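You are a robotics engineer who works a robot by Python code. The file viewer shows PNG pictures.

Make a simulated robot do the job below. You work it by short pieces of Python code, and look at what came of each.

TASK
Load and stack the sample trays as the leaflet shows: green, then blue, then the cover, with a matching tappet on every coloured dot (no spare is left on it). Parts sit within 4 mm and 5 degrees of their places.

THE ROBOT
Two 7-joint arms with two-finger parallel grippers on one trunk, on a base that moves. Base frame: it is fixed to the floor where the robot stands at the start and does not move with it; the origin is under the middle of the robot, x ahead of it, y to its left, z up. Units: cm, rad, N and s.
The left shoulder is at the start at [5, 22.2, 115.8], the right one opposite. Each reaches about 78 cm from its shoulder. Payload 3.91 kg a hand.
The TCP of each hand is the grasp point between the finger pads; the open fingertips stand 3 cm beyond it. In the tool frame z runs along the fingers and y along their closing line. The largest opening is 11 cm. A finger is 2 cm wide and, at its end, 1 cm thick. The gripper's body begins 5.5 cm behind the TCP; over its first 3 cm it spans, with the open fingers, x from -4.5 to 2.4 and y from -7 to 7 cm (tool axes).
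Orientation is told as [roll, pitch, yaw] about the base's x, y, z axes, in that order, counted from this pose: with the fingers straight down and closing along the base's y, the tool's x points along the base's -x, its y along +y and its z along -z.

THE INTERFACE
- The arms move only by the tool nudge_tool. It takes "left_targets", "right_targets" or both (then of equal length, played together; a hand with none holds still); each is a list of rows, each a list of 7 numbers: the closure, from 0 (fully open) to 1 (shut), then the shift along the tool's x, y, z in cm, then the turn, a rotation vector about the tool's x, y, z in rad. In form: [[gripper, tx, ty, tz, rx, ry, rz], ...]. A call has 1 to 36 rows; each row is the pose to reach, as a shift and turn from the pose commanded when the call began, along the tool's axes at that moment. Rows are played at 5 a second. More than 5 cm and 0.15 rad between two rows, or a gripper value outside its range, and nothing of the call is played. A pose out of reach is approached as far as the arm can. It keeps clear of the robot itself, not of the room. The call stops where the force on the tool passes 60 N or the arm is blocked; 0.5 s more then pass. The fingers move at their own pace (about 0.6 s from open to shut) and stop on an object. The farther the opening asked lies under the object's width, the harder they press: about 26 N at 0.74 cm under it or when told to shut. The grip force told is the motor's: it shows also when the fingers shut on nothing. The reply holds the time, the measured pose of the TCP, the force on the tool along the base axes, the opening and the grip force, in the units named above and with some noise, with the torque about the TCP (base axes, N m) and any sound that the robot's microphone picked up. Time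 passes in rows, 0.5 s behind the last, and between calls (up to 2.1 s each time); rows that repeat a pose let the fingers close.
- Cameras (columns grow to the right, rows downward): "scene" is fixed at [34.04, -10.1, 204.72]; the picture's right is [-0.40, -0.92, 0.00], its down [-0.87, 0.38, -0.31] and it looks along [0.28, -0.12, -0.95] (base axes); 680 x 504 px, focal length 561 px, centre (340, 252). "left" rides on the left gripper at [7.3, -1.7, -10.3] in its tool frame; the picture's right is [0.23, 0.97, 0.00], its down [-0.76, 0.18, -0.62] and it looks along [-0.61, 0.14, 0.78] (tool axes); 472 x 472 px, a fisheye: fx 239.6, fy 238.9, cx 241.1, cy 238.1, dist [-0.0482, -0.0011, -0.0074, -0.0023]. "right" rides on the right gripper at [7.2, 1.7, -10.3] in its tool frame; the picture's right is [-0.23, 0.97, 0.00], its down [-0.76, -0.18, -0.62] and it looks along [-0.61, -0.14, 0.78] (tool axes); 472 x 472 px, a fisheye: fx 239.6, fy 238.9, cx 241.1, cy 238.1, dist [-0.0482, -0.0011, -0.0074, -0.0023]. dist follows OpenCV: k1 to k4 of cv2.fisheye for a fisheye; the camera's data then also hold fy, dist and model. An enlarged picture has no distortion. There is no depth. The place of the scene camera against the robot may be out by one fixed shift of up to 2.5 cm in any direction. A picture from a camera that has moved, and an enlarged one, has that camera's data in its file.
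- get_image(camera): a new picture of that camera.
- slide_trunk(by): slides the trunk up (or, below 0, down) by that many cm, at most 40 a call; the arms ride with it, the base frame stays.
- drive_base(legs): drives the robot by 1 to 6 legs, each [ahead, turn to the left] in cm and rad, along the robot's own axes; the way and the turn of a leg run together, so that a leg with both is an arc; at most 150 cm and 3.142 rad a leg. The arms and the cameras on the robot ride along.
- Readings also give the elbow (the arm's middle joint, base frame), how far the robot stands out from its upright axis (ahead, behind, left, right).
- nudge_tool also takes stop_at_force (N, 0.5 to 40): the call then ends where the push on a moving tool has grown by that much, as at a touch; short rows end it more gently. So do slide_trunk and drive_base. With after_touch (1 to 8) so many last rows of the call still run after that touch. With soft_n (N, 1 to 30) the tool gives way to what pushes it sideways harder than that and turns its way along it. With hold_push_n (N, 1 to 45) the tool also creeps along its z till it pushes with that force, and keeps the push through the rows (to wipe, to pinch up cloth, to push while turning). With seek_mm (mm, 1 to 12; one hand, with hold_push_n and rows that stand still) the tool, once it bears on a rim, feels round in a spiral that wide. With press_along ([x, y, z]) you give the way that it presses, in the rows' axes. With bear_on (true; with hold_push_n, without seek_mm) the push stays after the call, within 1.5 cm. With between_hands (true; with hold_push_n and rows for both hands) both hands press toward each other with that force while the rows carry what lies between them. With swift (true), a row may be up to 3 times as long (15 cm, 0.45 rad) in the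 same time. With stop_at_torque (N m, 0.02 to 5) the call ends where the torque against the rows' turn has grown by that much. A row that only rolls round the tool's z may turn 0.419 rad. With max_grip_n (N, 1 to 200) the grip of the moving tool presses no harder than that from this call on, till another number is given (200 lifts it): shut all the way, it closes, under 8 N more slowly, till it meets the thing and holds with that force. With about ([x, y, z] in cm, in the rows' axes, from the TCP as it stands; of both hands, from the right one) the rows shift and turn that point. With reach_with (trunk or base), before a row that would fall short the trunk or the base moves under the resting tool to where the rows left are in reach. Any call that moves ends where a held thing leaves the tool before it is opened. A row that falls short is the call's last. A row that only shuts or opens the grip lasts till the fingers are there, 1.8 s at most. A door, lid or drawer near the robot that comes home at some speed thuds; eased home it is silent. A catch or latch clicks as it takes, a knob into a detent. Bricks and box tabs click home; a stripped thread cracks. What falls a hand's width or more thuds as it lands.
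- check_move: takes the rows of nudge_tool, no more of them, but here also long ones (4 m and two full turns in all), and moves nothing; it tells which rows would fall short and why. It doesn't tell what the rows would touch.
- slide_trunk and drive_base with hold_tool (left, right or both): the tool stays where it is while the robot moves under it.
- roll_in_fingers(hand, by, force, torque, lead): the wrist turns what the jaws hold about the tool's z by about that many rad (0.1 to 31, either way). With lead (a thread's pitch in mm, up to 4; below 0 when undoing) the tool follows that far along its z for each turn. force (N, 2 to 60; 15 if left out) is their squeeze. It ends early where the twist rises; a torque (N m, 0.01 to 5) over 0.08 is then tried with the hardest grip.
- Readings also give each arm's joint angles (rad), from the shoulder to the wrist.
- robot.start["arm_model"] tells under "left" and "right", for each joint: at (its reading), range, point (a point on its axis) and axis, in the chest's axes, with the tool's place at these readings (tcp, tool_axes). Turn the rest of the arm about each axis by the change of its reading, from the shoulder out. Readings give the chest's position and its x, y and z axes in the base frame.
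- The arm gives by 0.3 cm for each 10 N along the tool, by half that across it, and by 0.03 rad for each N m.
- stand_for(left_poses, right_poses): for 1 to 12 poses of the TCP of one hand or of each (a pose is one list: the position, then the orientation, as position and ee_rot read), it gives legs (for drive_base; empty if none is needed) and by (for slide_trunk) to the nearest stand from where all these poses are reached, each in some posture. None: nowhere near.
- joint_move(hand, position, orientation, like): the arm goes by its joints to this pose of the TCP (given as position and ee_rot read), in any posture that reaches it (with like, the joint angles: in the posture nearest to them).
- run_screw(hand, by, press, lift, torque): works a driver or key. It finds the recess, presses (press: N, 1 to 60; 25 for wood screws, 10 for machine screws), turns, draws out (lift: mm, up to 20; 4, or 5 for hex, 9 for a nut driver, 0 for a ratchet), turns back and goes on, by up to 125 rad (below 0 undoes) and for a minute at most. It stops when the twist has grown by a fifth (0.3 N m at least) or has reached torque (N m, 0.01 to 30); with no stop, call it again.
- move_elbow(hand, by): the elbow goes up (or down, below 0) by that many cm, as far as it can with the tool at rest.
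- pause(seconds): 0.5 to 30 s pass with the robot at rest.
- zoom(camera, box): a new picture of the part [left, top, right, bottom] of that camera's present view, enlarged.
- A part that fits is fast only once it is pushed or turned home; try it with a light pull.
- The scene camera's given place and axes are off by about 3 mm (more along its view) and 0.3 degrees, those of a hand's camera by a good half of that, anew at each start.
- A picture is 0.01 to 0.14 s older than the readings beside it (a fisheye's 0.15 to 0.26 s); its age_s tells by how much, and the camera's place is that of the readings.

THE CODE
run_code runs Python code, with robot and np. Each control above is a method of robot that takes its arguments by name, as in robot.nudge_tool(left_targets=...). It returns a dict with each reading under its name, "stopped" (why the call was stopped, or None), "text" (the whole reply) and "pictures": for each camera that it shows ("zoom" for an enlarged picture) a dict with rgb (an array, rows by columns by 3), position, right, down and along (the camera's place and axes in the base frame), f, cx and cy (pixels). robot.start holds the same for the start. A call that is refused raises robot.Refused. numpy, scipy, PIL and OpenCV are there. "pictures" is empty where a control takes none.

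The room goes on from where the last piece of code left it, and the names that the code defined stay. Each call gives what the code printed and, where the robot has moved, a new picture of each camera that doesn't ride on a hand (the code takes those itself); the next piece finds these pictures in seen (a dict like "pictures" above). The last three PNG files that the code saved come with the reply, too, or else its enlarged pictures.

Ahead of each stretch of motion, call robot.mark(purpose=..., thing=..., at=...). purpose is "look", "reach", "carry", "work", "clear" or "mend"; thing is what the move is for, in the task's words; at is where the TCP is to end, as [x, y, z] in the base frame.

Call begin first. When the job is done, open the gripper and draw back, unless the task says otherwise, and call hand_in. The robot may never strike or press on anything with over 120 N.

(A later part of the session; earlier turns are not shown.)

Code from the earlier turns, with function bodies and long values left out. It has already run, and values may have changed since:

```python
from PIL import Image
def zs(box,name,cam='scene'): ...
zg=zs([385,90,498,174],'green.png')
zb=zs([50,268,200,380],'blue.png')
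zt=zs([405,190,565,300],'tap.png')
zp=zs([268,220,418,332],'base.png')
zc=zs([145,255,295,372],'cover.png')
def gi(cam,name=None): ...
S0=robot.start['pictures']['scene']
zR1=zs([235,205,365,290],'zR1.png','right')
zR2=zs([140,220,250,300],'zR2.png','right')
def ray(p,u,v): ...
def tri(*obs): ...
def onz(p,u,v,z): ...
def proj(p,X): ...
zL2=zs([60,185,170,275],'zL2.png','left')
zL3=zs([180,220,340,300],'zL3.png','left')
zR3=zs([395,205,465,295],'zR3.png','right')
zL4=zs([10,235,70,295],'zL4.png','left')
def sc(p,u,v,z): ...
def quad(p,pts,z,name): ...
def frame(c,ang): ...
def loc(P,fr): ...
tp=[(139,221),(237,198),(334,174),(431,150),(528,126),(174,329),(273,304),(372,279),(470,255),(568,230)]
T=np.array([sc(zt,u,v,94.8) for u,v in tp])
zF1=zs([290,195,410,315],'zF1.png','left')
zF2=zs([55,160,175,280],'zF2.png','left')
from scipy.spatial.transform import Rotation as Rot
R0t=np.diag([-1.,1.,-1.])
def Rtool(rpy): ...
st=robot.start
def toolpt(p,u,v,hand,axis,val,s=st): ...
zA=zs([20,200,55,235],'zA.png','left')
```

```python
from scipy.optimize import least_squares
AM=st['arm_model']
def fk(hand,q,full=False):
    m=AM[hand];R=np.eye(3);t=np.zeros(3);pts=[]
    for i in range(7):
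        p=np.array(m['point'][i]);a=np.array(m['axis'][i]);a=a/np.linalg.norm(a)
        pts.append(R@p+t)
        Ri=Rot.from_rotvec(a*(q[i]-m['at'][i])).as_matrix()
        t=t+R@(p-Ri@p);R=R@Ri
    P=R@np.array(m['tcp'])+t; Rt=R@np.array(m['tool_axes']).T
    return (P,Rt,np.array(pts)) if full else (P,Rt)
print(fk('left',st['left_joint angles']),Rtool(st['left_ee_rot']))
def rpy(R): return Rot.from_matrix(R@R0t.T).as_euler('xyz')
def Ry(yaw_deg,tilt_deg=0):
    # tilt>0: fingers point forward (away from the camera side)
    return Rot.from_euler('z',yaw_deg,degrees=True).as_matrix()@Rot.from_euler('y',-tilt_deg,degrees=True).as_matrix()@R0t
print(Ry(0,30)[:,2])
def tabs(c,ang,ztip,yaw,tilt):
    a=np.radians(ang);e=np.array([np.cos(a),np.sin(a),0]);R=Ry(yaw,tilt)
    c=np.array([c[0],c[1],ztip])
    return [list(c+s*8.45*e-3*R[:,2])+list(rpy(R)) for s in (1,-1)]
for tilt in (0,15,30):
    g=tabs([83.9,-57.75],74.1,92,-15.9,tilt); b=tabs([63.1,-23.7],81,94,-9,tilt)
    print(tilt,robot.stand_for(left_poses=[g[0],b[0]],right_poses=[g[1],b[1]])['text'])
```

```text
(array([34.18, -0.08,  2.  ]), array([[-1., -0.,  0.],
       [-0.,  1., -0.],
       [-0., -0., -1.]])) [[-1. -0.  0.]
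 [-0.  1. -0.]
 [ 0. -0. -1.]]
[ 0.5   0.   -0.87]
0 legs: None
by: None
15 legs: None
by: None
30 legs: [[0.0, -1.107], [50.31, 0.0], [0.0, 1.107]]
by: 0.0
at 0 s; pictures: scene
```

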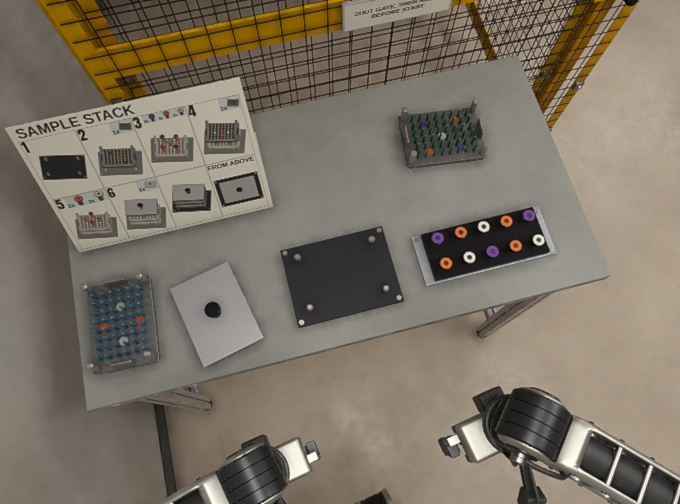

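```python
ta=np.radians(-9.1);eu=np.array([np.cos(ta),np.sin(ta)]);ev=np.array([-np.sin(ta),np.cos(ta)])
def uv(p): return np.array([np.dot(p[:2],eu),np.dot(p[:2],ev)])
def xy(u,v): return eu*u+ev*v
def integ(legs,x=0,y=0,h=0):
    for d,t in legs:
        if abs(t)<1e-6: x+=d*np.cos(h);y+=d*np.sin(h)
        else: x+=d/t*(np.sin(h+t)-np.sin(h));y-=d/t*(np.cos(h+t)-np.cos(h))
        h+=t
    return x,y,h
print('edge u',uv([58.12,33.1]),uv([40.65,-75.64]))
for u in (80,84,88,91,94,97,100):
    p=list(xy(u,-35))+[97,0,0,-0.16]
    r=robot.stand_for(right_poses=[p])
    if r['legs'] is not None:
        s=integ(r['legs']);print(u,uv(s[:2]),round(s[2],2),r['by'])
    else: print(u,None)
```

```text
edge u [52.15 41.88] [ 52.1  -68.26]
80 [ 24.59 -11.25] 0.0 0.0
84 [30.81 -2.63] 0.0 0.0
88 [ 33.17 -17.49] 0.0 0.0
91 [38.21 -1.46] 0.0 0.0
94 [ 33.17 -17.49] 0.26 0.0
97 [ 33.17 -17.49] 0.52 0.0
100 [ 33.17 -17.49] 0.52 0.0
at 0 s; pictures: scene
```

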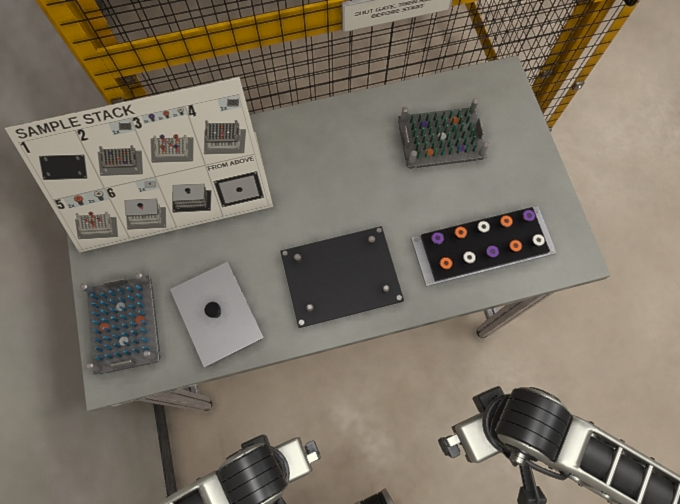

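```python
r=robot.get_image(camera='left');print(r.keys());print(r['text'])
print(np.array([robot.get_image(camera='left')['pictures']['left']['position'] for i in range(5)]))
def rel(P0,R0_,P,R,g):
    return [float(g)]+[float(a) for a in R0_.T@(np.array(P)-P0)]+[float(a) for a in Rot.from_matrix(R0_.T@R).as_rotvec()]
cur={h:(np.array(st[h+'_position']),Rtool(st[h+'_ee_rot'])) for h in ('left','right')}
def tabposes(c,ang,ztip,tilt):
    # ang: direction from right tab to left tab (deg)
    a=np.radians(ang);e=np.array([np.cos(a),np.sin(a),0]);R=Ry(ang-90,tilt)
    c=np.array([c[0],c[1],ztip])
    return {'left':(c+8.45*e-3*R[:,2],R),'right':(c-8.45*e-3*R[:,2],R)}
def virt(stand,P,R):
    u,v,hd=stand;o=np.r_[xy(u,v),0];Rz=Rot.from_euler('z',np.radians(hd)+ta).as_matrix()
    return Rz.T@(P-o),Rz.T@R
def vcheck(seq):
    kw={}
    for h in ('left','right'):
        kw[h+'_targets']=[rel(*cur[h],*virt(s,*p[h]),0.85) for s,p in seq]
    return robot.check_move(**kw)['text']
G=[83.9,-57.75];B=[63.15,-23.75];BL=[71.33,21.0]
for sA in [(31,-14,-22),(32,-20,-18)]:
  for tilt in (20,30):
    seq=[(sA,tabposes([72,-45],74,104,tilt)),(sA,tabposes(G,74,100,tilt)),(sA,tabposes(G,74,92.3,tilt)),(sA,tabposes(G,74,102,tilt)),(sA,tabposes(B,81,102,tilt)),(sA,tabposes(B,81,94,tilt))]
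    print(sA,tilt,vcheck(seq))
```

```text
dict_keys(['stopped', 'text', 'taken', 'pictures'])
taken
[[ 26.91  -1.85 128.08]
 [ 26.91  -1.85 128.08]
 [ 26.91  -1.85 128.08]
 [ 26.91  -1.85 128.08]
 [ 26.91  -1.85 128.08]]
(31, -14, -22) 20 left hand would fall short: row 5, 6 (row 5: joint 4 at its end (1 is at the shoulder); short by 3.3 cm and 0.017 rad; the last pose is in reach with the trunk moved by -15.0 cm; with reach_with the robot looks for a place from which the rows are in reach)
right hand would fall short: row 1, 2, 3, 4, 5, 6 (row 1: joint 1, 2 at its end (1 is at the shoulder); short by 3.9 cm and 0.052 rad; another posture of the arm reaches the last pose; with reach_with the robot looks for a place from which the rows are in reach)
(31, -14, -22) 30 left hand would fall short: row 5, 6 (row 5: joint 4 at its end (1 is at the shoulder); short by 6.6 cm and 0.017 rad; the last pose is in reach with the trunk moved by -20.0 cm; with reach_with the robot looks for a place from which the rows are in reach)
right hand would fall short: row 1, 2, 3, 4, 5, 6 (row 1: joint 1, 2 at its end (1 is at the shoulder); short by 0.5 cm and 0.0 rad; another posture of the arm reaches the last pose; with reach_with the robot looks for a place from which the rows are in reach)
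(32, -20, -18) 20 left hand would fall short: row 5, 6 (row 5: joint 4 at its end (1 is at the shoulder); short by 5.8 cm and 0.017 rad; the last pose is in reach with the trunk moved by -20.0 cm; with reach_with the robot looks for a place from which the rows are in reach)
right hand would fall short: row 1, 2, 3, 4, 5, 6 (row 1: joint 1, 2 at its end (1 is at the shoulder); short by 4.3 cm and 0.052 rad; another posture of the arm reaches the last pose; with reach_with the robot looks for a place from which the rows are in reach)
(32, -20, -18) 30 left hand would fall short: row 5, 6 (row 5: joint 4 at its end (1 is at the shoulder); short by 9.5 cm and 0.035 rad; the last pose is in reach with the trunk moved by -25.0 cm; with reach_with the robot looks for a place from which the rows are in reach)
right hand would fall short: row 1, 2, 3, 4, 5, 6 (row 1: joint 1, 2 at its end (1 is at the shoulder); short by 1.7 cm and 0.017 rad; another posture of the arm reaches the last pose; with reach_with the robot looks for a place from which the rows are in reach)
at 0 s; pictures: scene
```

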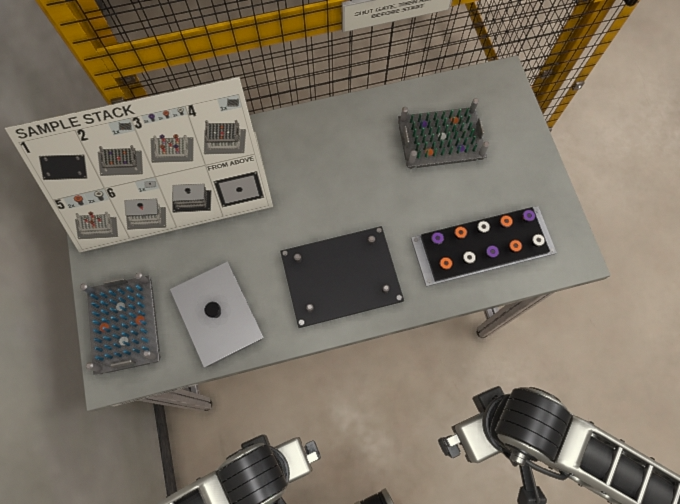

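```python
for h in ('left','right'):
    for q4 in (0.035,0.3,0.6,2.2,2.51):
        q=list(AM[h]['at']);q[3]=q4
        P,R,pts=fk(h,q,True);print(h,q4,round(np.linalg.norm(pts[5]-pts[1]),1),end='; ')
    print()
def dist(stand,h,P,R,dz=0):
    p,r=virt(stand,P,R);w=p-19*r[:,2]
    return np.linalg.norm(w-np.array([5,22.22 if h=='left' else -22.22,115.8+dz]))
res=[]
for u in (26,28,30,32):
  for v in range(-50,-10,2):
    for hd in range(-30,31,3):
      for tilt in (0,10,15,20,25,30):
        s=(u,v,hd);ds=[]
        for ps in (tabposes(G,74,92.3,tilt),tabposes(B,81,94.5,tilt)):
            ds+=[dist(s,h,*ps[h]) for h in ('left','right')]
        res.append((min(57.5-max(ds),(min(ds)-21)/2),s,tilt,np.round(ds,1)))
for u in (26,28,30,32):
  for tilt in (10,20,25,30):
    print(max([r for r in res if r[1][0]==u and r[2]==tilt],key=lambda r:r[0]))
```

```text
left 0.035 58.6; left 0.3 58.5; left 0.6 57.1; left 2.2 30.1; left 2.51 22.0; 
right 0.035 58.6; right 0.3 58.5; right 0.6 57.1; right 2.2 30.1; right 2.51 22.0; 
(np.float64(-1.4698410393463277), (26, -42, -3), 10, array([59. , 58.8, 33.7, 53.5]))
(np.float64(2.155228739200112), (26, -42, -3), 20, array([55.3, 55.3, 30.4, 51.3]))
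(np.float64(3.771529041861193), (26, -42, -3), 25, array([53.6, 53.7, 28.9, 50.4]))
(np.float64(4.80659088165887), (26, -46, 0), 30, array([52.3, 52.2, 30.6, 52.2]))
(np.float64(0.4625954767628784), (28, -42, -3), 10, array([57. , 56.8, 31.9, 52.3]))
(np.float64(3.8432354460305262), (28, -42, -3), 20, array([53.4, 53.4, 28.7, 50.3]))
(np.float64(4.66431884898992), (28, -46, 0), 25, array([52. , 51.8, 30.3, 52.1]))
(np.float64(5.163379826652239), (28, -48, 6), 30, array([52.3, 48.7, 31.9, 51.7]))
(np.float64(2.3902106945689354), (30, -42, -3), 10, array([55.1, 54.9, 30.1, 51.2]))
(np.float64(4.592609340990528), (30, -46, 3), 20, array([52.9, 50.3, 30.9, 51.2]))
(np.float64(5.304528856725067), (30, -48, 6), 25, array([52. , 48.3, 31.6, 51.5]))
(np.float64(5.460657555762523), (30, -50, 9), 30, array([51.3, 46.5, 32.5, 52. ]))
(np.float64(4.095759605852216), (32, -46, 0), 10, array([53.4, 52.9, 31.5, 52.8]))
(np.float64(5.207431918908256), (32, -48, 6), 20, array([51.8, 47.9, 31.4, 51.4]))
(np.float64(5.583439541730165), (32, -50, 9), 25, array([50.9, 46.1, 32.3, 51.9]))
(np.float64(5.862878267485193), (32, -50, 15), 30, array([51.6, 42.4, 32.8, 49.9]))
at 0 s; pictures: none, as the robot has not moved
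```

```python
def ik(hand,P,R,q0,w=0.3):
    rg=np.array(AM[hand]['range']);mid=rg.mean(1);half=(rg[:,1]-rg[:,0])/2
    def f(q):
        p,r=fk(hand,q)
        return np.r_[p-P,30*Rot.from_matrix(r@R.T).as_rotvec(),w*((q-mid)/half)**3]
    s=least_squares(f,np.clip(q0,rg[:,0]+1e-3,rg[:,1]-1e-3),bounds=(rg[:,0],rg[:,1]))
    q=s.x;return q,np.linalg.norm(s.fun[:6]),np.min(np.r_[q-rg[:,0],rg[:,1]-q]),fk(hand,q,True)[2][3]
def iks(hand,stand,P,R,q0,dz=0):
    p,r=virt(stand,P,R);return ik(hand,p-np.array([0,0,115.8+dz]),r,q0)
sA=(30,-40,-3);tilt=20
rng=np.random.default_rng(0)
pg=tabposes(G,74,100,tilt)
for h in ('left','right'):
    rg=np.array(AM[h]['range']);seen_=[]
    for i in range(25):
        q,e,m,el=iks(h,sA,*pg[h],rng.uniform(rg[:,0],rg[:,1]))
        if e<0.2 and not any(np.abs(q-s).max()<0.2 for s in seen_): seen_.append(q);print(h,q,round(e,2),round(m,2),el)
seq=[(sA,tabposes(G,74,100,tilt)),(sA,tabposes(G,74,92.3,tilt)),(sA,tabposes(G,74,102,tilt)),(sA,tabposes(B,81,102,tilt)),(sA,tabposes(B,81,94,tilt))]
print(robot.check_move(left_targets=[rel(*cur['left'],*virt(s,*p['left']),0.85) for s,p in seq])['text'])
```

```text
left [ 1.66  0.27 -1.55  1.08  1.39 -1.39  0.77] 0.0 0.62 [34.13 28.1   2.6 ]
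left [ 1.73  0.26 -1.69  1.08 -1.64  1.32 -2.37] 0.0 0.64 [33.92 27.99  4.46]
right [ 1.69  0.3  -1.6   1.16  1.39 -1.41  0.95] 0.0 0.59 [ 33.85 -29.05   3.27]
right [ 1.76  0.29 -1.72  1.16 -1.65  1.34 -2.18] 0.0 0.66 [ 33.64 -28.87   5.03]
right [ 1.07 -0.33 -0.    1.16  2.86  1.91 -2.95] 0.01 0.0 [ 30.75 -12.7  -11.67]
every row is in reach
at 0 s; pictures: scene
```

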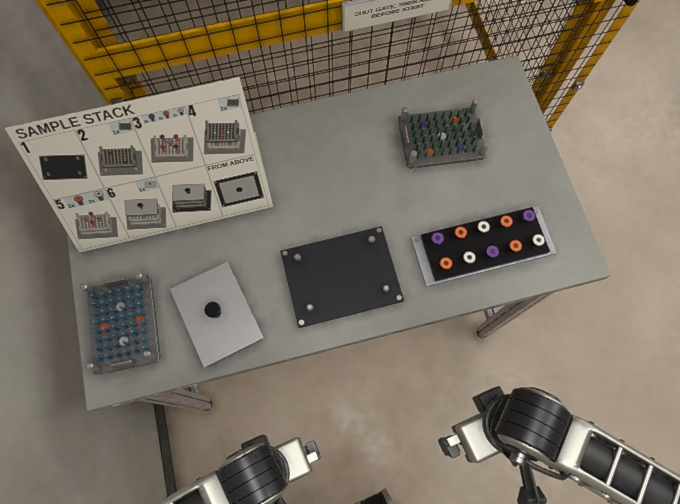

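```python
tg=np.r_[xy(30,-40),np.radians(-3)+ta];print(tg)
def f(p):
    x,y,h=integ([(p[0],p[1]),(p[2],p[3])]);return [x-tg[0],y-tg[1],50*(h-tg[2]),10*(p[0]/abs(p[1])-p[2]/abs(p[3]))]
s=least_squares(f,[25,-1.8,25,1.6]);legs=[[s.x[0],s.x[1]],[s.x[2],s.x[3]]];print(legs,integ(legs))
for k in np.linspace(0.2,1,5):
    a=integ([(legs[0][0]*k,legs[0][1]*k)]);b=integ([legs[0],(legs[1][0]*k,legs[1][1]*k)]);print(uv(a[:2]),round(a[2],2),uv(b[:2]),round(b[2],2))
qR=iks('right',sA,*tabposes([80,-57],74,103,20)['right'],[1.76,0.29,-1.72,1.16,-1.65,1.34,-2.18])[0];print(qR)
q0=np.array(AM['right']['at'])
for k in np.linspace(0,1,9):
    P,R,pts=fk('right',q0+(qR-q0)*k,True);print(P+[0,0,115.8],R[:,2],pts[3]+[0,0,115.8])
```

```text
[ 23.3  -44.24  -0.21]
[[np.float64(31.19869114566129), np.float64(-2.070374688403721)], [np.float64(28.016324872136558), np.float64(1.8591898489124072)]] (np.float64(23.296091512348156), np.float64(-44.24129428767083), np.float64(-0.21118483949131361))
[ 6.19 -0.3 ] -0.41 [ 15.73 -25.42] -1.7
[11.73 -3.06] -0.83 [ 16.93 -30.86] -1.33
[15.7  -7.82] -1.24 [ 20.02 -35.49] -0.95
[ 17.41 -13.78] -1.66 [ 24.59 -38.69] -0.58
[ 16.59 -19.92] -2.07 [ 30. -40.] -0.21
[ 1.86  0.38 -1.74  1.38 -1.6   1.39 -2.07]
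[ 27.47 -29.53 123.34] [-0.  0. -1.] [  4.89 -45.62 134.3 ]
[ 29.78 -35.55 121.46] [ 0.12  0.22 -0.97] [  3.03 -49.39 127.96]
[ 32.99 -38.88 117.26] [ 0.2   0.39 -0.9 ] [  4.09 -51.54 121.24]
[ 37.55 -38.33 112.24] [ 0.21  0.52 -0.83] [  7.89 -51.91 115.52]
[ 42.77 -33.88 108.  ] [ 0.16  0.58 -0.8 ] [ 13.68 -50.5  111.95]
[ 47.48 -26.78 105.31] [ 0.1   0.56 -0.82] [ 20.25 -47.44 111.19]
[ 50.97 -19.08 104.08] [ 0.08  0.45 -0.89] [ 26.26 -43.   113.3 ]
[ 53.65 -12.76 104.06] [ 0.15  0.24 -0.96] [ 30.55 -37.49 117.72]
[ 56.52  -8.95 105.82] [ 0.34 -0.02 -0.94] [ 32.35 -31.31 123.48]
at 0 s; pictures: none, as the robot has not moved
```

```python
pg=tabposes(G,74.1,92.2,20)
robot.mark(purpose='reach',thing='green tray',at=[float(a) for a in pg['right'][0]])
r=robot.drive_base(legs=[[float(a) for a in l] for l in legs]);print(r['text']);last=r
print(uv(r['chest position']))
```

```text
time: 9.7
left_position: [57.07, -51.26, 117.81]
left_ee_rot: [-0.002, 0.0, -0.202]
left_force: [0.0, -0.4, 0.4]
left_ft_torque: [0.0, -0.02, 0.0]
left_opening: 10.98
left_finger_force: 0.1
left_joint angles: [2.107, 0.26, -1.468, 1.67, -1.023, 1.74, -1.655]
left_elbow: [58.71, -22.87, 130.66]
right_position: [44.71, -78.93, 123.22]
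right_ee_rot: [0.002, 0.001, -0.202]
right_force: [0.6, 0.2, 0.7]
right_ft_torque: [0.0, -0.01, 0.02]
right_opening: 11.02
right_finger_force: 0.1
right_joint angles: [0.098, 2.203, 0.546, 1.977, -0.71, 1.799, -2.477]
right_elbow: [19.45, -89.94, 134.32]
trunk travel left (down, up): [-40.0, 8.2]
robot x, y, heading: [23.78, -44.39, -0.205]
stands out: [38.7, 29.3, 33.4, 53.1]
chest position: [23.59, -44.27, 115.8]
chest axes: [[0.9795, -0.2014, -0.0004], [0.2014, 0.9795, 0.0001], [0.0004, -0.0002, 1.0]]
cut short: leg 1, 2
[ 30.29 -39.98]
at 10 s; pictures: scene
```

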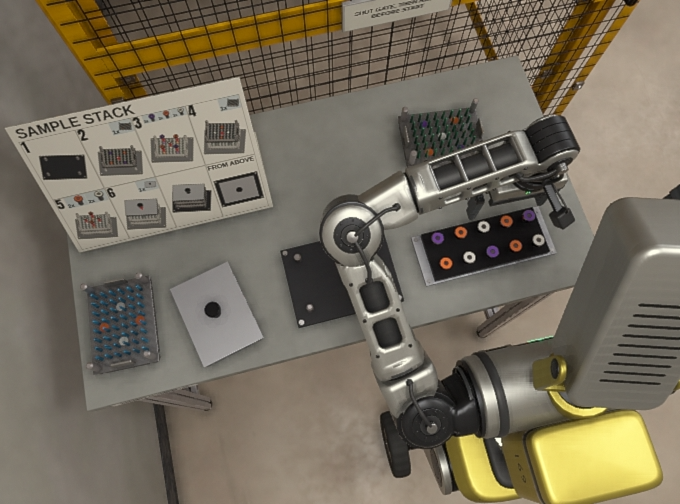

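```python
L1=gi('left','L1.png');R1=gi('right','R1.png');s1=last
print(proj(L1,T[0]),proj(L1,T[9]),proj(L1,T[4]),proj(L1,T[5]))
```

```text
[284.41 161.68] [153.28 106.11] [150.36 141.76] [294.5  126.49]
at 10 s; pictures: L1.png, R1.png
```

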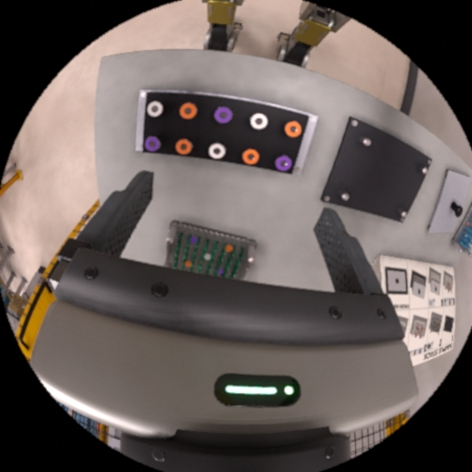

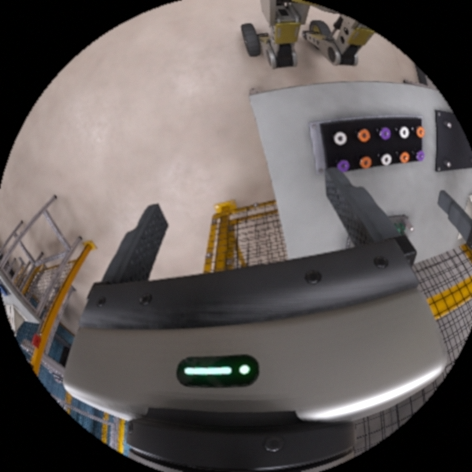

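```python
L1t=zs([135,80,325,185],'L1t.png','left')
L1g=zs([160,205,265,295],'L1g.png','left')
L1b=zs([318,110,438,228],'L1b.png','left')
```

```text
L1t.png {'position': array([ 49.77, -51.53, 128.05]), 'right': array([-0.03,  1.  , -0.  ]), 'down': array([0.78, 0.02, 0.62]), 'along': array([ 0.62,  0.02, -0.78]), 'f': 445.5, 'cx': 268.8, 'cy': 487.3, 'age_s': 0.176, 'rgb': (472, 472, 3)}
L1g.png {'position': array([ 49.77, -51.53, 128.05]), 'right': array([-0.03,  1.  , -0.  ]), 'down': array([0.78, 0.02, 0.62]), 'along': array([ 0.62,  0.02, -0.78]), 'f': 1015.0, 'cx': 367.7, 'cy': 180.5, 'age_s': 0.176, 'rgb': (472, 472, 3)}
L1b.png {'position': array([ 49.77, -51.53, 128.05]), 'right': array([-0.03,  1.  , -0.  ]), 'down': array([0.78, 0.02, 0.62]), 'along': array([ 0.62,  0.02, -0.78]), 'f': 415.2, 'cx': -139.0, 'cy': 444.2, 'age_s': 0.176, 'rgb': (472, 472, 3)}
at 10 s; pictures: L1t.png, L1g.png, L1b.png
```

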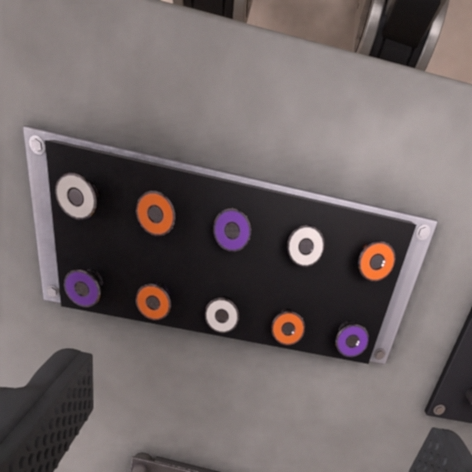

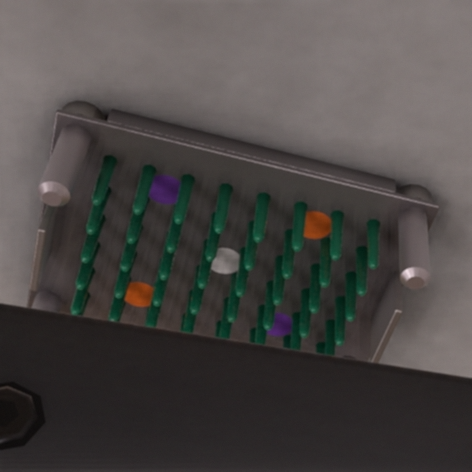

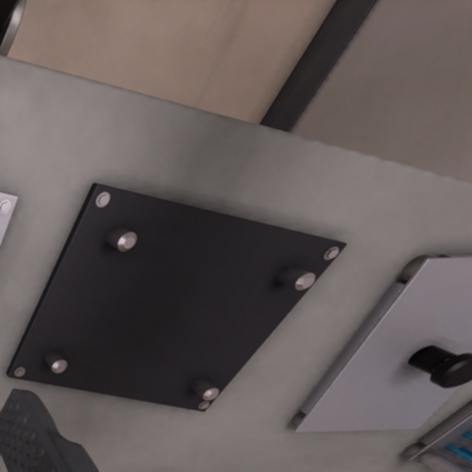

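```python
R1t=zs([325,105,435,185],'R1t.png','right')
L1l=zs([375,245,465,335],'L1l.png','left')
R1g=zs([380,200,430,250],'R1g.png','right')
```

```text
R1t.png {'position': array([ 37.92, -75.74, 133.69]), 'right': array([0.42, 0.91, 0.  ]), 'down': array([ 0.71, -0.33,  0.62]), 'along': array([ 0.57, -0.26, -0.78]), 'f': 438.1, 'cx': -164.5, 'cy': 507.0, 'age_s': 0.218, 'rgb': (472, 472, 3)}
L1l.png {'position': array([ 49.77, -51.53, 128.05]), 'right': array([-0.03,  1.  , -0.  ]), 'down': array([0.78, 0.02, 0.62]), 'along': array([ 0.62,  0.02, -0.78]), 'f': 395.3, 'cx': -252.4, 'cy': 72.0, 'age_s': 0.176, 'rgb': (472, 472, 3)}
R1g.png {'position': array([ 37.92, -75.74, 133.69]), 'right': array([0.42, 0.91, 0.  ]), 'down': array([ 0.71, -0.33,  0.62]), 'along': array([ 0.57, -0.26, -0.78]), 'f': 1142.4, 'cx': -765.8, 'cy': 322.4, 'age_s': 0.218, 'rgb': (472, 472, 3)}
at 10 s; pictures: R1t.png, L1l.png, R1g.png
```

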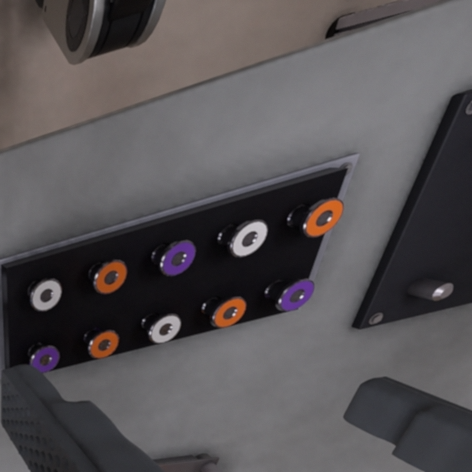

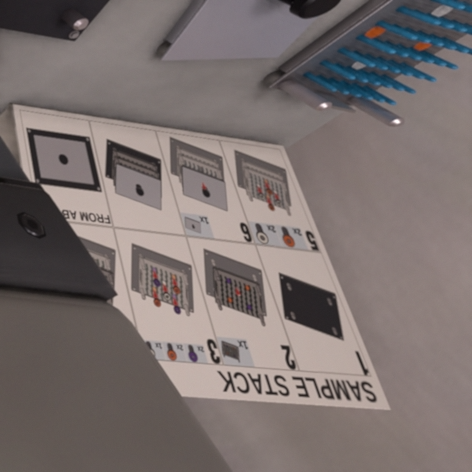

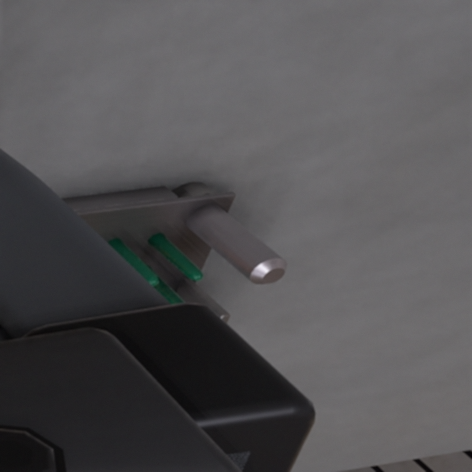

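```python
OBS=[]  # (point, picture, cam, shot, u, v, sigma_px)
def add(pic,cam,shot,d,s=1.2):
    for k,(u,v) in d.items(): OBS.append((k,pic,cam,shot,u,v,s))
add(zt,'scene','S',{f't{i}':p for i,p in enumerate(tp)})
add(zp,'scene','S',dict(pFL=(135,164),pFR=(469,82),pNR=(534,304),pNL=(190,391),bNL=(153,460),bNR=(592,348),bFL=(79,149),bFR=(502,45)))
add(zg,'scene','S',dict(gFL=(121,110),gFR=(546,62),gNR=(610,321),gNL=(174,376),gd_pFL=(232,204),gd_oFR=(418,181),gd_w=(343,276),gd_oNL=(267,372),gd_pNR=(457,349),gcNL=(138,459),gcNR=(611,401),gtLN=(141,310),gtRN=(591,257),gtLF=(124,221),gtRF=(569,166)),1.5)
add(zb,'scene','S',dict(uFL=(150,83),uFR=(399,35),uNR=(437,388),uNL=(178,440)))
add(zc,'scene','S',dict(cFL=(125,148),cFR=(372,29),cNR=(526,354),cNL=(272,484)),1.5)
add(zR1,'right','R0',dict(bNL=(355,186),bNR=(62,202),pNL=(325,230),pNR=(98,241)))
add(zR2,'right','R0',dict(t5=(312,236),t6=(227,240),t7=(144,243)))
add(zR3,'right','R0',dict(uNR=(172,191),uNL=(297,188),uFL=(178,305)))
add(zL2,'left','L0',dict(bNL=(425,244),bNR=(91,142),pNL=(377,274),pNR=(115,198)))
add(zL3,'left','L0',dict(cNR=(45,172),cNL=(221,194)),1.5)
add(zA,'left','L0',dict(t5=(261,213),t6=(98,169),t1=(157,285),t0=(306,324)),2)
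add(zL4,'left','L0',dict(gNR=(131,193),gFR=(171,262)),1.5)
add(L1t,'left','L1',dict(t9=(75,196),t8=(155,213),t7=(232,230),t6=(306,246),t5=(377,261),t4=(81,289),t3=(152,302),t2=(221,315),t1=(287,328),t0=(352,341)),1)
add(L1g,'left','L1',dict(gNR=(54,196),gNL=(415,280),gd_pNR=(164,190),gd_oNL=(316,225),gd_w=(225,261),gd_oFR=(139,294),gd_pFL=(279,325),gcNR=(57,111),gcNL=(438,207),gtLN=(399,311),gtRN=(41,231)),1.5)
add(L1b,'left','L1',dict(bNR=(102,199),bNL=(331,253),bFR=(20,371),bFL=(204,405),pNR=(128,240),pNL=(306,281),pFR=(58,366),pFL=(211,394),cNR=(426,258),cFR=(297,431)))
add(L1l,'left','L1',dict(uFR=(326,105),uFL=(398,122),pFL=(80,22)),1.5)
add(R1t,'right','R1',dict(t9=(45,295),t8=(111,276),t7=(179,257),t6=(250,238),t5=(324,217),t4=(45,358),t3=(104,344),t2=(166,328),t1=(230,312),t0=(297,295),pFR=(441,291),bFR=(376,318)))
add(R1g,'right','R1',dict(gNL=(269,272),gcNL=(235,193)),2)
def corr(p,dm,ds):
    A=np.array([p['right'],p['down'],p['along']],float).T
    U,_,Vt=np.linalg.svd(A);A=U@Vt
    A2=Rot.from_rotvec(ds[3:]).as_matrix()@A@Rot.from_rotvec(dm[3:]).as_matrix()
    q=dict(p);q['position']=np.array(p['position'])+A@dm[:3]+ds[:3];q['right'],q['down'],q['along']=A2.T;return q
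def BA(verbose=True):
    global PT,DM,DS
    from collections import Counter
    cnt=Counter(o[0] for o in OBS);ob=[o for o in OBS if cnt[o[0]]>1]
    names=sorted({o[0] for o in ob});shots=sorted({o[3] for o in ob if o[2]!='scene'});cams=['scene','left','right']
    X0=[tri(*[(o[1],o[4],o[5]) for o in ob if o[0]==n])[0] for n in names]
    x0=np.r_[np.ravel(X0),np.zeros(18+6*len(shots))];n3=3*len(names)
    groups={}
    for o in ob: groups.setdefault(id(o[1]),[]).append(o)
    def un(x): return dict(zip(names,x[:n3].reshape(-1,3))),dict(zip(cams,x[n3:n3+18].reshape(3,6))),dict(zip(shots,x[n3+18:].reshape(-1,6)),S=np.zeros(6))
    def f(x):
        P,dm,ds=un(x);r=[]
        for g in groups.values():
            q=corr(g[0][1],dm[g[0][2]],ds.get(g[0][3],np.zeros(6)))
            for o in g: r+=list((proj(q,P[o[0]])-o[4:6])/o[6])
        r+=list(dm['scene']/[1.5,1.5,1.5,.005,.005,.005])
        for c in cams[1:]: r+=list(dm[c]/[.15,.15,.2,.003,.003,.003])
        for s_ in shots: r+=list(ds[s_]/[.06,.06,.06,.001,.001,.001])
        for pre in 'pgu':
            ks=[pre+k for k in ('FL','FR','NR','NL')]
            if all(k in P for k in ks):
                r+=[(P[k][2]-P[ks[0]][2])/0.03 for k in ks[1:]]
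        ks=[k for k in P if k[0]=='t']
        r+=[(P[k][2]-np.mean([P[j][2] for j in ks]))/0.03 for k in ks]
        return np.array(r)
    s=least_squares(f,x0,loss='soft_l1',x_scale='jac');PT,DM,DS=un(s.x)
    if verbose:
        for n in names: print(n,PT[n],end='; ')
        print();[print(c,DM[c][:3],np.degrees(DM[c][3:])) for c in cams];[print(c,DS[c][:3],np.degrees(DS[c][3:])) for c in shots]
        print('rms',np.sqrt(np.mean(s.fun**2)))
        for o in ob:
            e=proj(corr(o[1],DM[o[2]],DS.get(o[3],np.zeros(6))),PT[o[0]])-o[4:6]
            if np.linalg.norm(e)>2.5*o[6]: print('bad',o[0],o[3],e)
def rect(pre):
    P=np.array([PT[pre+k] for k in ('FL','FR','NR','NL')]);e=[np.linalg.norm(P[i]-P[(i+1)%4]) for i in range(4)]
    ax=(P[0]-P[1]+P[3]-P[2]); ay=(P[0]-P[3]+P[1]-P[2])
    print(pre,P.mean(0),np.array(e),round(np.degrees(np.arctan2(ax[1],ax[0])),2),round(np.degrees(np.arctan2(ay[1],ay[0])),2))
BA();rect('p');rect('g')
```

```text
bFL [ 72.62 -14.84  90.95]; bFR [ 69.4  -35.18  90.98]; bNL [ 57.63 -12.43  90.94]; bNR [ 54.41 -32.79  90.89]; cFR [75.57 -3.08 91.18]; cNL [56.87  8.6  91.25]; cNR [57.87 -4.22 90.96]; gFR [ 87.48 -67.01  95.12]; gNL [ 81.16 -48.53  95.43]; gNR [ 76.88 -63.89  95.38]; gcNL [ 80.43 -47.31  91.21]; gcNR [ 75.6  -64.51  91.09]; gd_oFR [ 86.72 -62.13  91.19]; gd_oNL [ 81.62 -53.15  91.42]; gd_pFL [ 88.5  -55.08  91.45]; gd_pNR [ 79.71 -60.15  91.34]; gd_w [ 84.14 -57.61  91.35]; gtLN [ 84.66 -49.08  93.97]; gtRN [ 80.02 -65.2   94.08]; pFL [ 70.21 -16.84  92.96]; pFR [ 67.72 -32.58  92.96]; pNL [ 59.4  -15.06  92.97]; pNR [ 56.87 -30.8   92.96]; t0 [ 62.02 -44.85  94.32]; t1 [ 61.19 -49.8   94.32]; t2 [ 60.39 -54.73  94.32]; t3 [ 59.62 -59.7   94.32]; t4 [ 58.83 -64.67  94.32]; t5 [ 56.44 -43.94  94.31]; t6 [ 55.67 -48.89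  94.32]; t7 [ 54.87 -53.83  94.31]; t8 [ 54.07 -58.79  94.31]; t9 [ 53.3  -63.79  94.31]; uFL [80.71 24.73 95.23]; uFR [78.43 14.03 95.23]; uNL [65.1  27.85 95.22]; uNR [62.84 17.17 95.23]; 
scene [ 0.09 -0.45  1.42] [-0.06  0.22 -0.03]
left [ 0.11 -0.04  0.15] [ 0.   -0.08 -0.12]
right [-0.14  0.08 -0.1 ] [-0.3  -0.   -0.13]
L0 [ 0.03 -0.01 -0.  ] [-0.01 -0.02  0.06]
L1 [-0.03  0.04 -0.01] [ 0.    0.01 -0.05]
R0 [-0.01  0.01  0.05] [ 0.02 -0.02  0.04]
R1 [ 0.01 -0.04 -0.03] [-0.03  0.01 -0.03]
rms 0.4483605277203773
bad gNR L0 [0.16 4.17]
p [ 63.55 -23.82  92.96] [15.94 10.99 15.95 10.95] 80.93 -9.34
Traceback (most recent call last):
  File "code25", line 65, in <module>
    BA();rect('p');rect('g')
                   ~~~~^^^^^
  File "code25", line 62, in rect
    P=np.array([PT[pre+k] for k in ('FL','FR','NR','NL')]);e=[np.linalg.norm(P[i]-P[(i+1)%4]) for i in range(4)]
                ~~^^^^^^^
KeyError: 'gFL'
at 10 s; pictures: none, as the robot has not moved
```

```python
from scipy.spatial.transform import Slerp
def meas(r,h): return np.array(r[h+'_position']),Rtool(r[h+'_ee_rot'])
cur={h:meas(last,h) for h in ('left','right')};grip={'left':0.,'right':0.}
def g_of(w): return float(np.clip(1-w/11.0,0,1))
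def polyline(pts,rad):
    pts=[np.array(p,float) for p in pts];out=[pts[0]]
    for i in range(1,len(pts)-1):
        a,b,c=pts[i-1:i+2];la=np.linalg.norm(a-b);lc=np.linalg.norm(c-b)
        ri=rad[i-1] if hasattr(rad,'__len__') else rad
        ra=min(ri,la*(0.9 if i==1 else .5));rc=min(ri,lc*(0.9 if i==len(pts)-2 else .5))
        A=b+(a-b)/la*ra;C=b+(c-b)/lc*rc
        out+=[(1-t)**2*A+2*t*(1-t)*b+t*t*C for t in np.linspace(0,1,12)]
    out.append(pts[-1]);out=np.array(out)
    s=np.r_[0,np.cumsum(np.linalg.norm(np.diff(out,axis=0),axis=1))]
    return (lambda f:np.array([np.interp(f*s[-1],s,out[:,k]) for k in range(3)])),s[-1]
def prof(n,a=0.3):
    t=(np.arange(n)+0.5)/n;v=np.minimum(1,np.minimum(t,1-t)/a+0.12);return np.cumsum(v)/v.sum()
def ramp(f,a,b): x=np.clip((f-a)/(b-a),0,1);return x*x*(3-2*x)*0.5+x*0.5
def plan(spec,vmax=4.0,nmin=3,rad=4):
    # spec: hand -> dict(pts=[...],R=,g=,rw=(a,b),gw=(a,b))
    F={}
    for h,s in spec.items():
        fn,L=polyline([cur[h][0]]+list(s['pts']),s.get('rad',rad));R1=s.get('R',cur[h][1])
        F[h]=(fn,Rot.from_matrix(cur[h][1].T@R1).as_rotvec())
    for n in range(nmin,37):
        fr=prof(n);out={};ok=True
        for h,s in spec.items():
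            fn,rv=F[h];g1=s.get('g',grip[h])
            out[h]=[(fn(f),cur[h][1]@Rot.from_rotvec(rv*ramp(f,*s.get('rw',(0,1)))).as_matrix(),grip[h]+(g1-grip[h])*ramp(f,*s.get('gw',(0,1)))) for f in fr]
            pr=[cur[h]]+out[h]
            for a,b in zip(pr,pr[1:]):
                if np.linalg.norm(a[0]-b[0])>vmax or Rot.from_matrix(a[1].T@b[1]).magnitude()>0.14: ok=False
        if ok: return out
    raise ValueError('too long')
def rows(out): return {h+'_targets':[rel(*cur[h],P,R,np.clip(g,0,1)) for P,R,g in o] for h,o in out.items()}
def show(r,hands=('left','right')):
    print('t',r['time'],'stopped',r['stopped'],[ (k,r[k]) for k in r if 'sound' in k or 'heard' in k or 'short' in k])
    for h in hands: print(h,r[h+'_position'],r[h+'_ee_rot'],'F',r[h+'_force'],'T',r[h+'_ft_torque'],'open',r[h+'_opening'],r[h+'_finger_force'],'elbow',r[h+'_elbow'],'q',r[h+'_joint angles'])
    known=set(st.keys());ex={k:r[k] for k in r if k not in known}
    if ex: print(ex)
def play(out,check=True,**kw):
    global last
    rw=rows(out)
    if check:
        c=robot.check_move(**rw)['text']
        if 'every row is in reach' not in c: print(c);raise RuntimeError('reach')
    r=robot.nudge_tool(**rw,**kw);last=r
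    for h,o in out.items():
        Pm,Rm=meas(r,h);P,R,g=o[-1];grip[h]=g
        if r['stopped'] or np.linalg.norm(Pm-P)>0.5: cur[h]=(Pm,Rm)
        else: cur[h]=(P+0.5*(Pm-P),R@Rot.from_rotvec(0.5*Rot.from_matrix(R.T@Rm).as_rotvec()).as_matrix())
    show(r,list(out));return r
G=[84.15,-57.65];Gang=74.3
pg=tabposes(G,Gang,92.2,20)
P,R=pg['right'];Pa=P-12*R[:,2]
robot.mark(purpose='reach',thing='green tray',at=[float(a) for a in P])
last=robot.joint_move(hand='right',position=[float(a) for a in Pa],orientation=[float(a) for a in rpy(R)],like=[float(a) for a in qR]);show(last)
cur['right']=meas(last,'right');print(Pa,rpy(R))
```

```text
t 13.9 stopped None []
left [57.02, -51.24, 117.81] [-0.001, 0.0, -0.202] F [0.6, -0.4, -0.7] T [0.03, 0.0, 0.01] open 10.98 0.1 elbow [58.67, -22.68, 130.84] q [2.098, 0.26, -1.459, 1.672, -1.031, 1.745, -1.649]
right [76.85, -64.42, 106.3] [0.001, -0.352, -0.279] F [-0.3, -0.4, -0.2] T [-0.01, 0.03, 0.0] open 11.02 0.2 elbow [48.99, -81.84, 123.36] q [1.852, 0.382, -1.719, 1.391, -1.618, 1.41, -2.054]
[ 76.92 -64.4  106.3 ] [ 0.   -0.35 -0.27]
at 14 s; pictures: scene
```

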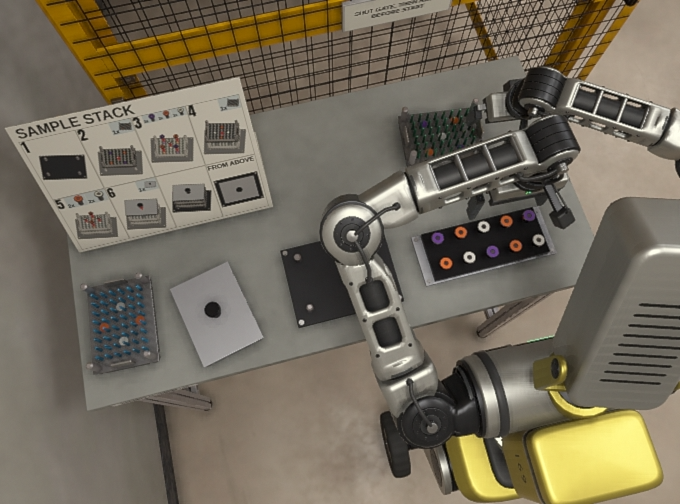

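```python
R2=gi('right');s2=last
def zbox(cam,pic,pts,name,m=12):
    U=np.array([proj(pic,p) for p in pts]);a=U.min(0)-m;b=U.max(0)+m
    return zs([int(max(0,a[0])),int(max(0,a[1])),int(min(472,b[0])),int(min(472,b[1]))],name,cam)
def zs(box,name,cam='scene'):
    p=robot.zoom(camera=cam,box=[int(b) for b in box])['pictures']['zoom']
    if name: Image.fromarray(p['rgb']).save(name)
    return p
R2g=zbox('right',R2,[PT[k] for k in ('gNL','gNR','gcNL','gcNR','gFR','gd_pFL')],'R2g.png')
robot.mark(purpose='reach',thing='green tray',at=[float(a) for a in pg['left'][0]])
sp={h:dict(pts=[pg[h][0]-4.5*pg[h][1][:,2]],R=pg[h][1],g=g_of(1.3),gw=(0,0.6)) for h in pg}
sp['left']['pts']=[pg['left'][0]-13*pg['left'][1][:,2]]+sp['left']['pts'];sp['left']['rad']=8;sp['left']['rw']=(0,0.8)
play(plan(sp,vmax=3.5))
L3=gi('left','L3.png');R3=gi('right','R3.png');s3=last
```

```text
t 16.8 stopped None []
left [84.09, -48.83, 99.21] [-0.001, -0.346, -0.267] F [0.7, -0.2, 0.0] T [0.01, -0.01, 0.01] open 1.26 0.1 elbow [62.92, -22.75, 119.13] q [1.693, 0.298, -1.742, 1.194, -1.674, 1.255, -2.276]
right [79.51, -64.96, 99.18] [0.001, -0.352, -0.271] F [0.0, 1.3, 0.6] T [-0.02, -0.02, -0.01] open 1.27 0.0 elbow [50.15, -80.59, 119.43] q [1.717, 0.339, -1.77, 1.285, -1.7, 1.283, -2.091]
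{"left joints allow a turn about the tool's z of": [0.698, -5.236], "right joints allow a turn about the tool's z of": [5.061, -0.873]}
at 17 s; pictures: scene, R2g.png, L3.png, R3.png
```

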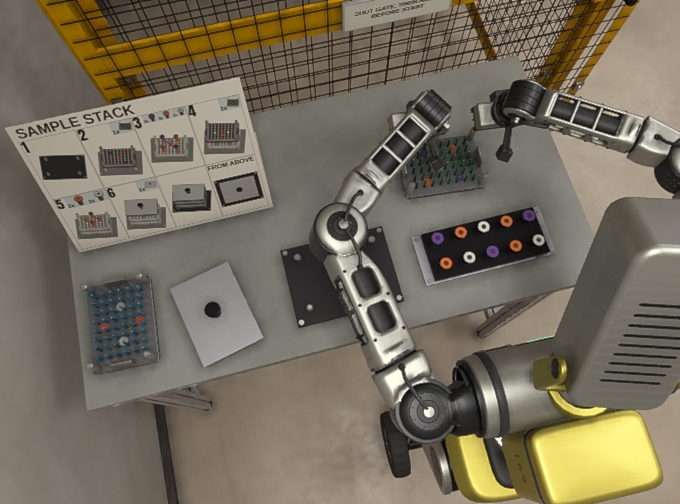

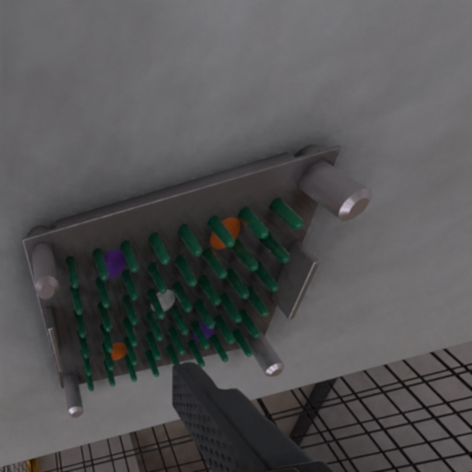

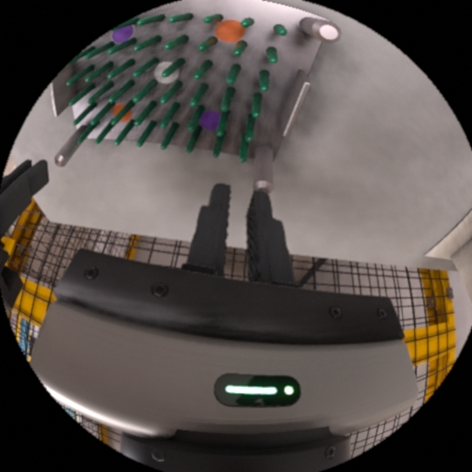

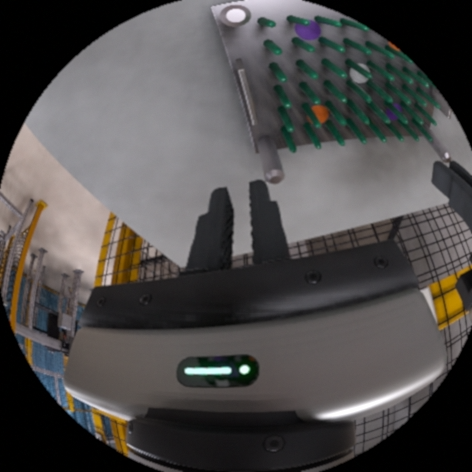

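```python
L3a=zs([205,70,335,215],'L3a.png','left')
R3a=zs([180,55,320,215],'R3a.png','right')
L3b=zs([45,15,255,185],'L3b.png','left')
```

```text
at 17 s; pictures: L3a.png, R3a.png, L3b.png
```

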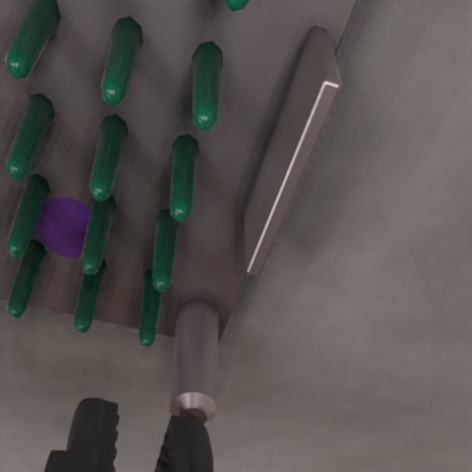

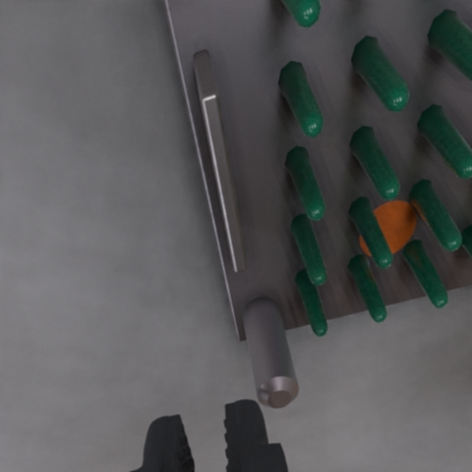

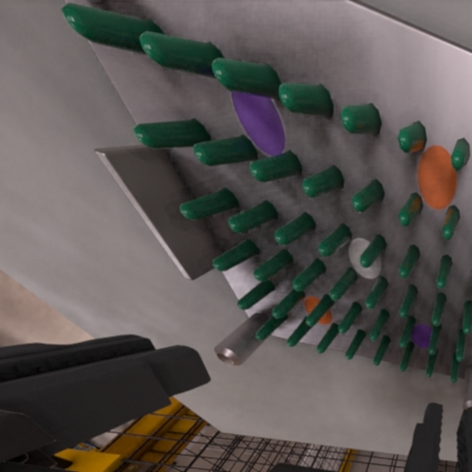

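```python
add(R2g,'right','R2',dict(gNL=(354,206),gNR=(46,289),gFR=(76,413),gFL=(276,370),gcNL=(340,146),gcNR=(23,241),gd_oNL=(226,233),gd_w=(164,299),gd_oFR=(118,351),gtLN=(316,263),gtLF=(291,317),gtRN=(50,329)),1.3)
add(L3a,'left','L3',dict(gtLN=(332,83),gtLF=(254,274),gd_pFL=(66,228),gFL=(194,413)),2)
add(R3a,'right','R3',dict(gtRN=(210,97),gtRF=(241,271),gFR=(279,397),gd_oFR=(388,229)),2)
add(L3b,'left','L3',dict(gtRN=(97,151),gtRF=(190,279),gFR=(224,355),gd_w=(365,258),gd_oNL=(437,177),gd_pNR=(259,118)),1.5)
add(L3,'left','L3',dict(gNL=(328,33)),1);add(R3,'right','R3',dict(gNR=(236,15),gd_pNR=(307,30),gd_w=(359,73),gFL=(447,157)),1)
BA();rect('p');rect('g')
def cc(p,cam,shot=None): return corr(p,DM[cam],DS.get(shot,np.zeros(6)))
def totool(X,h,s): 
    P,R=meas(s,h);return R.T@(X-P)
for h,p,sh_,tb,ft in (('left',L3a,'L3',[(332,83),(254,274)],[(117,403),(172,415)]),('right',R3a,'R3',[(210,97),(241,271)],[(180,415),(225,405)])):
    q=cc(p,h)
    print(h,'tab',[totool(onz(q,u,v,94.1),h,s3) for u,v in tb],'fing',[toolpt(q,u,v,h,2,3.0,s3) for u,v in ft])
```

```text
bFL [ 71.93 -14.76  90.79]; bFR [ 68.82 -34.94  90.86]; bNL [ 57.07 -12.42  90.89]; bNR [ 53.96 -32.61  90.83]; cFR [74.82 -3.1  91.01]; cNL [56.22  8.38 91.28]; cNR [57.28 -4.3  90.93]; gFL [ 90.88 -50.92  95.18]; gFR [ 86.77 -66.23  95.18]; gNL [ 80.52 -48.16  95.17]; gNR [ 76.33 -63.4   95.18]; gcNL [ 79.81 -46.95  90.95]; gcNR [ 75.18 -64.1   90.73]; gd_oFR [ 85.98 -61.52  91.16]; gd_oNL [ 80.99 -52.75  91.2 ]; gd_pFL [ 87.87 -54.63  91.14]; gd_pNR [ 79.24 -59.76  90.95]; gd_w [ 83.55 -57.16  91.01]; gtLF [ 87.54 -49.63  93.8 ]; gtLN [ 83.89 -48.66  93.81]; gtRF [ 83.38 -65.76  93.61]; gtRN [ 79.6  -64.75  93.72]; pFL [ 69.56 -16.76  92.86]; pFR [ 67.15 -32.36  92.85]; pNL [ 58.85 -15.02  92.86]; pNR [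 56.4  -30.63  92.86]; t0 [ 61.56 -44.56  94.17]; t1 [ 60.77 -49.48  94.17]; t2 [ 59.99 -54.38  94.17]; t3 [ 59.24 -59.32  94.17]; t4 [ 58.48 -64.26  94.17]; t5 [ 56.03 -43.67  94.17]; t6 [ 55.28 -48.59  94.18]; t7 [ 54.5  -53.51  94.17]; t8 [ 53.73 -58.44  94.17]; t9 [ 52.98 -63.42  94.16]; uFL [79.8  24.45 95.04]; uFR [77.6  13.85 95.04]; uNL [64.35 27.53 95.04]; uNR [62.17 16.94 95.04]; 
scene [-0.08 -0.44  2.39] [-0.37  0.35 -0.29]
left [-0.01 -0.16  0.45] [ 0.38 -0.03 -0.19]
right [ 0.03 -0.01 -0.01] [ 0.1   0.01 -0.3 ]
L0 [-0.01 -0.01 -0.01] [-0.02 -0.01  0.02]
L1 [-0.22  0.44  0.  ] [0.03 0.04 0.04]
L3 [ 5.81 -3.14  0.01] [-0.   -0.02 -0.08]
R0 [ 0.02 -0.03  0.03] [-0.02 -0.04  0.01]
R1 [-0.01  0.04 -0.04] [0.   0.03 0.02]
R2 [-0.5   0.51 -0.01] [0.03 0.03 0.01]
R3 [ 5.93 -3.26  0.02] [-0.   -0.02 -0.03]
rms 8.353138483773327
bad gFL S [-0.32  4.82]
bad gNR L0 [0.21 4.64]
bad gFR L0 [-0.34  4.59]
p [ 62.99 -23.69  92.86] [15.78 10.88 15.81 10.84] 81.15 -9.22
g [ 83.63 -57.18  95.18] [15.85 10.81 15.8  10.72] 74.81 -15.04
left tab [array([8.13, 1.53, 2.5 ]), array([4.63, 1.6 , 3.76])] fing [array([ 1.09, -0.88,  3.  ]), array([1.09, 0.57, 3.  ])]
right tab [array([8.03, 1.79, 2.46]), array([4.52, 1.84, 3.75])] fing [array([ 1.18, -0.7 ,  3.  ]), array([1.2, 0.7, 3. ])]
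at 17 s; pictures: none, as the robot has not moved
```

```python
zg2=zs([385,105,515,205],'green2.png')
S3=gi('scene')
Image.fromarray(np.hstack([S0['rgb'][80:300,380:580],S3['rgb'][80:300,380:580]])).resize((1200,660),Image.LANCZOS).save('cmp.png')
print(last['text'])
```

```text
time: 16.8
left_position: [84.09, -48.83, 99.21]
left_ee_rot: [-0.001, -0.346, -0.267]
left_force: [0.7, -0.2, 0.0]
left_ft_torque: [0.01, -0.01, 0.01]
left_opening: 1.26
left_finger_force: 0.1
left_joint angles: [1.693, 0.298, -1.742, 1.194, -1.674, 1.255, -2.276]
left_elbow: [62.92, -22.75, 119.13]
right_position: [79.51, -64.96, 99.18]
right_ee_rot: [0.001, -0.352, -0.271]
right_force: [0.0, 1.3, 0.6]
right_ft_torque: [-0.02, -0.02, -0.01]
right_opening: 1.27
right_finger_force: 0.0
right_joint angles: [1.717, 0.339, -1.77, 1.285, -1.7, 1.283, -2.091]
right_elbow: [50.15, -80.59, 119.43]
left joints allow a turn about the tool's z of: [0.698, -5.236]
right joints allow a turn about the tool's z of: [5.061, -0.873]
trunk travel left (down, up): [-40.0, 8.2]
robot x, y, heading: [23.77, -44.39, -0.205]
stands out: [62.5, 29.3, 35.9, 37.1]
chest position: [23.56, -44.33, 115.98]
chest axes: [[0.9794, -0.2017, 0.0], [0.2017, 0.9794, 0.0], [0.0, 0.0, 1.0]]
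at 17 s; pictures: green2.png, cmp.png
```

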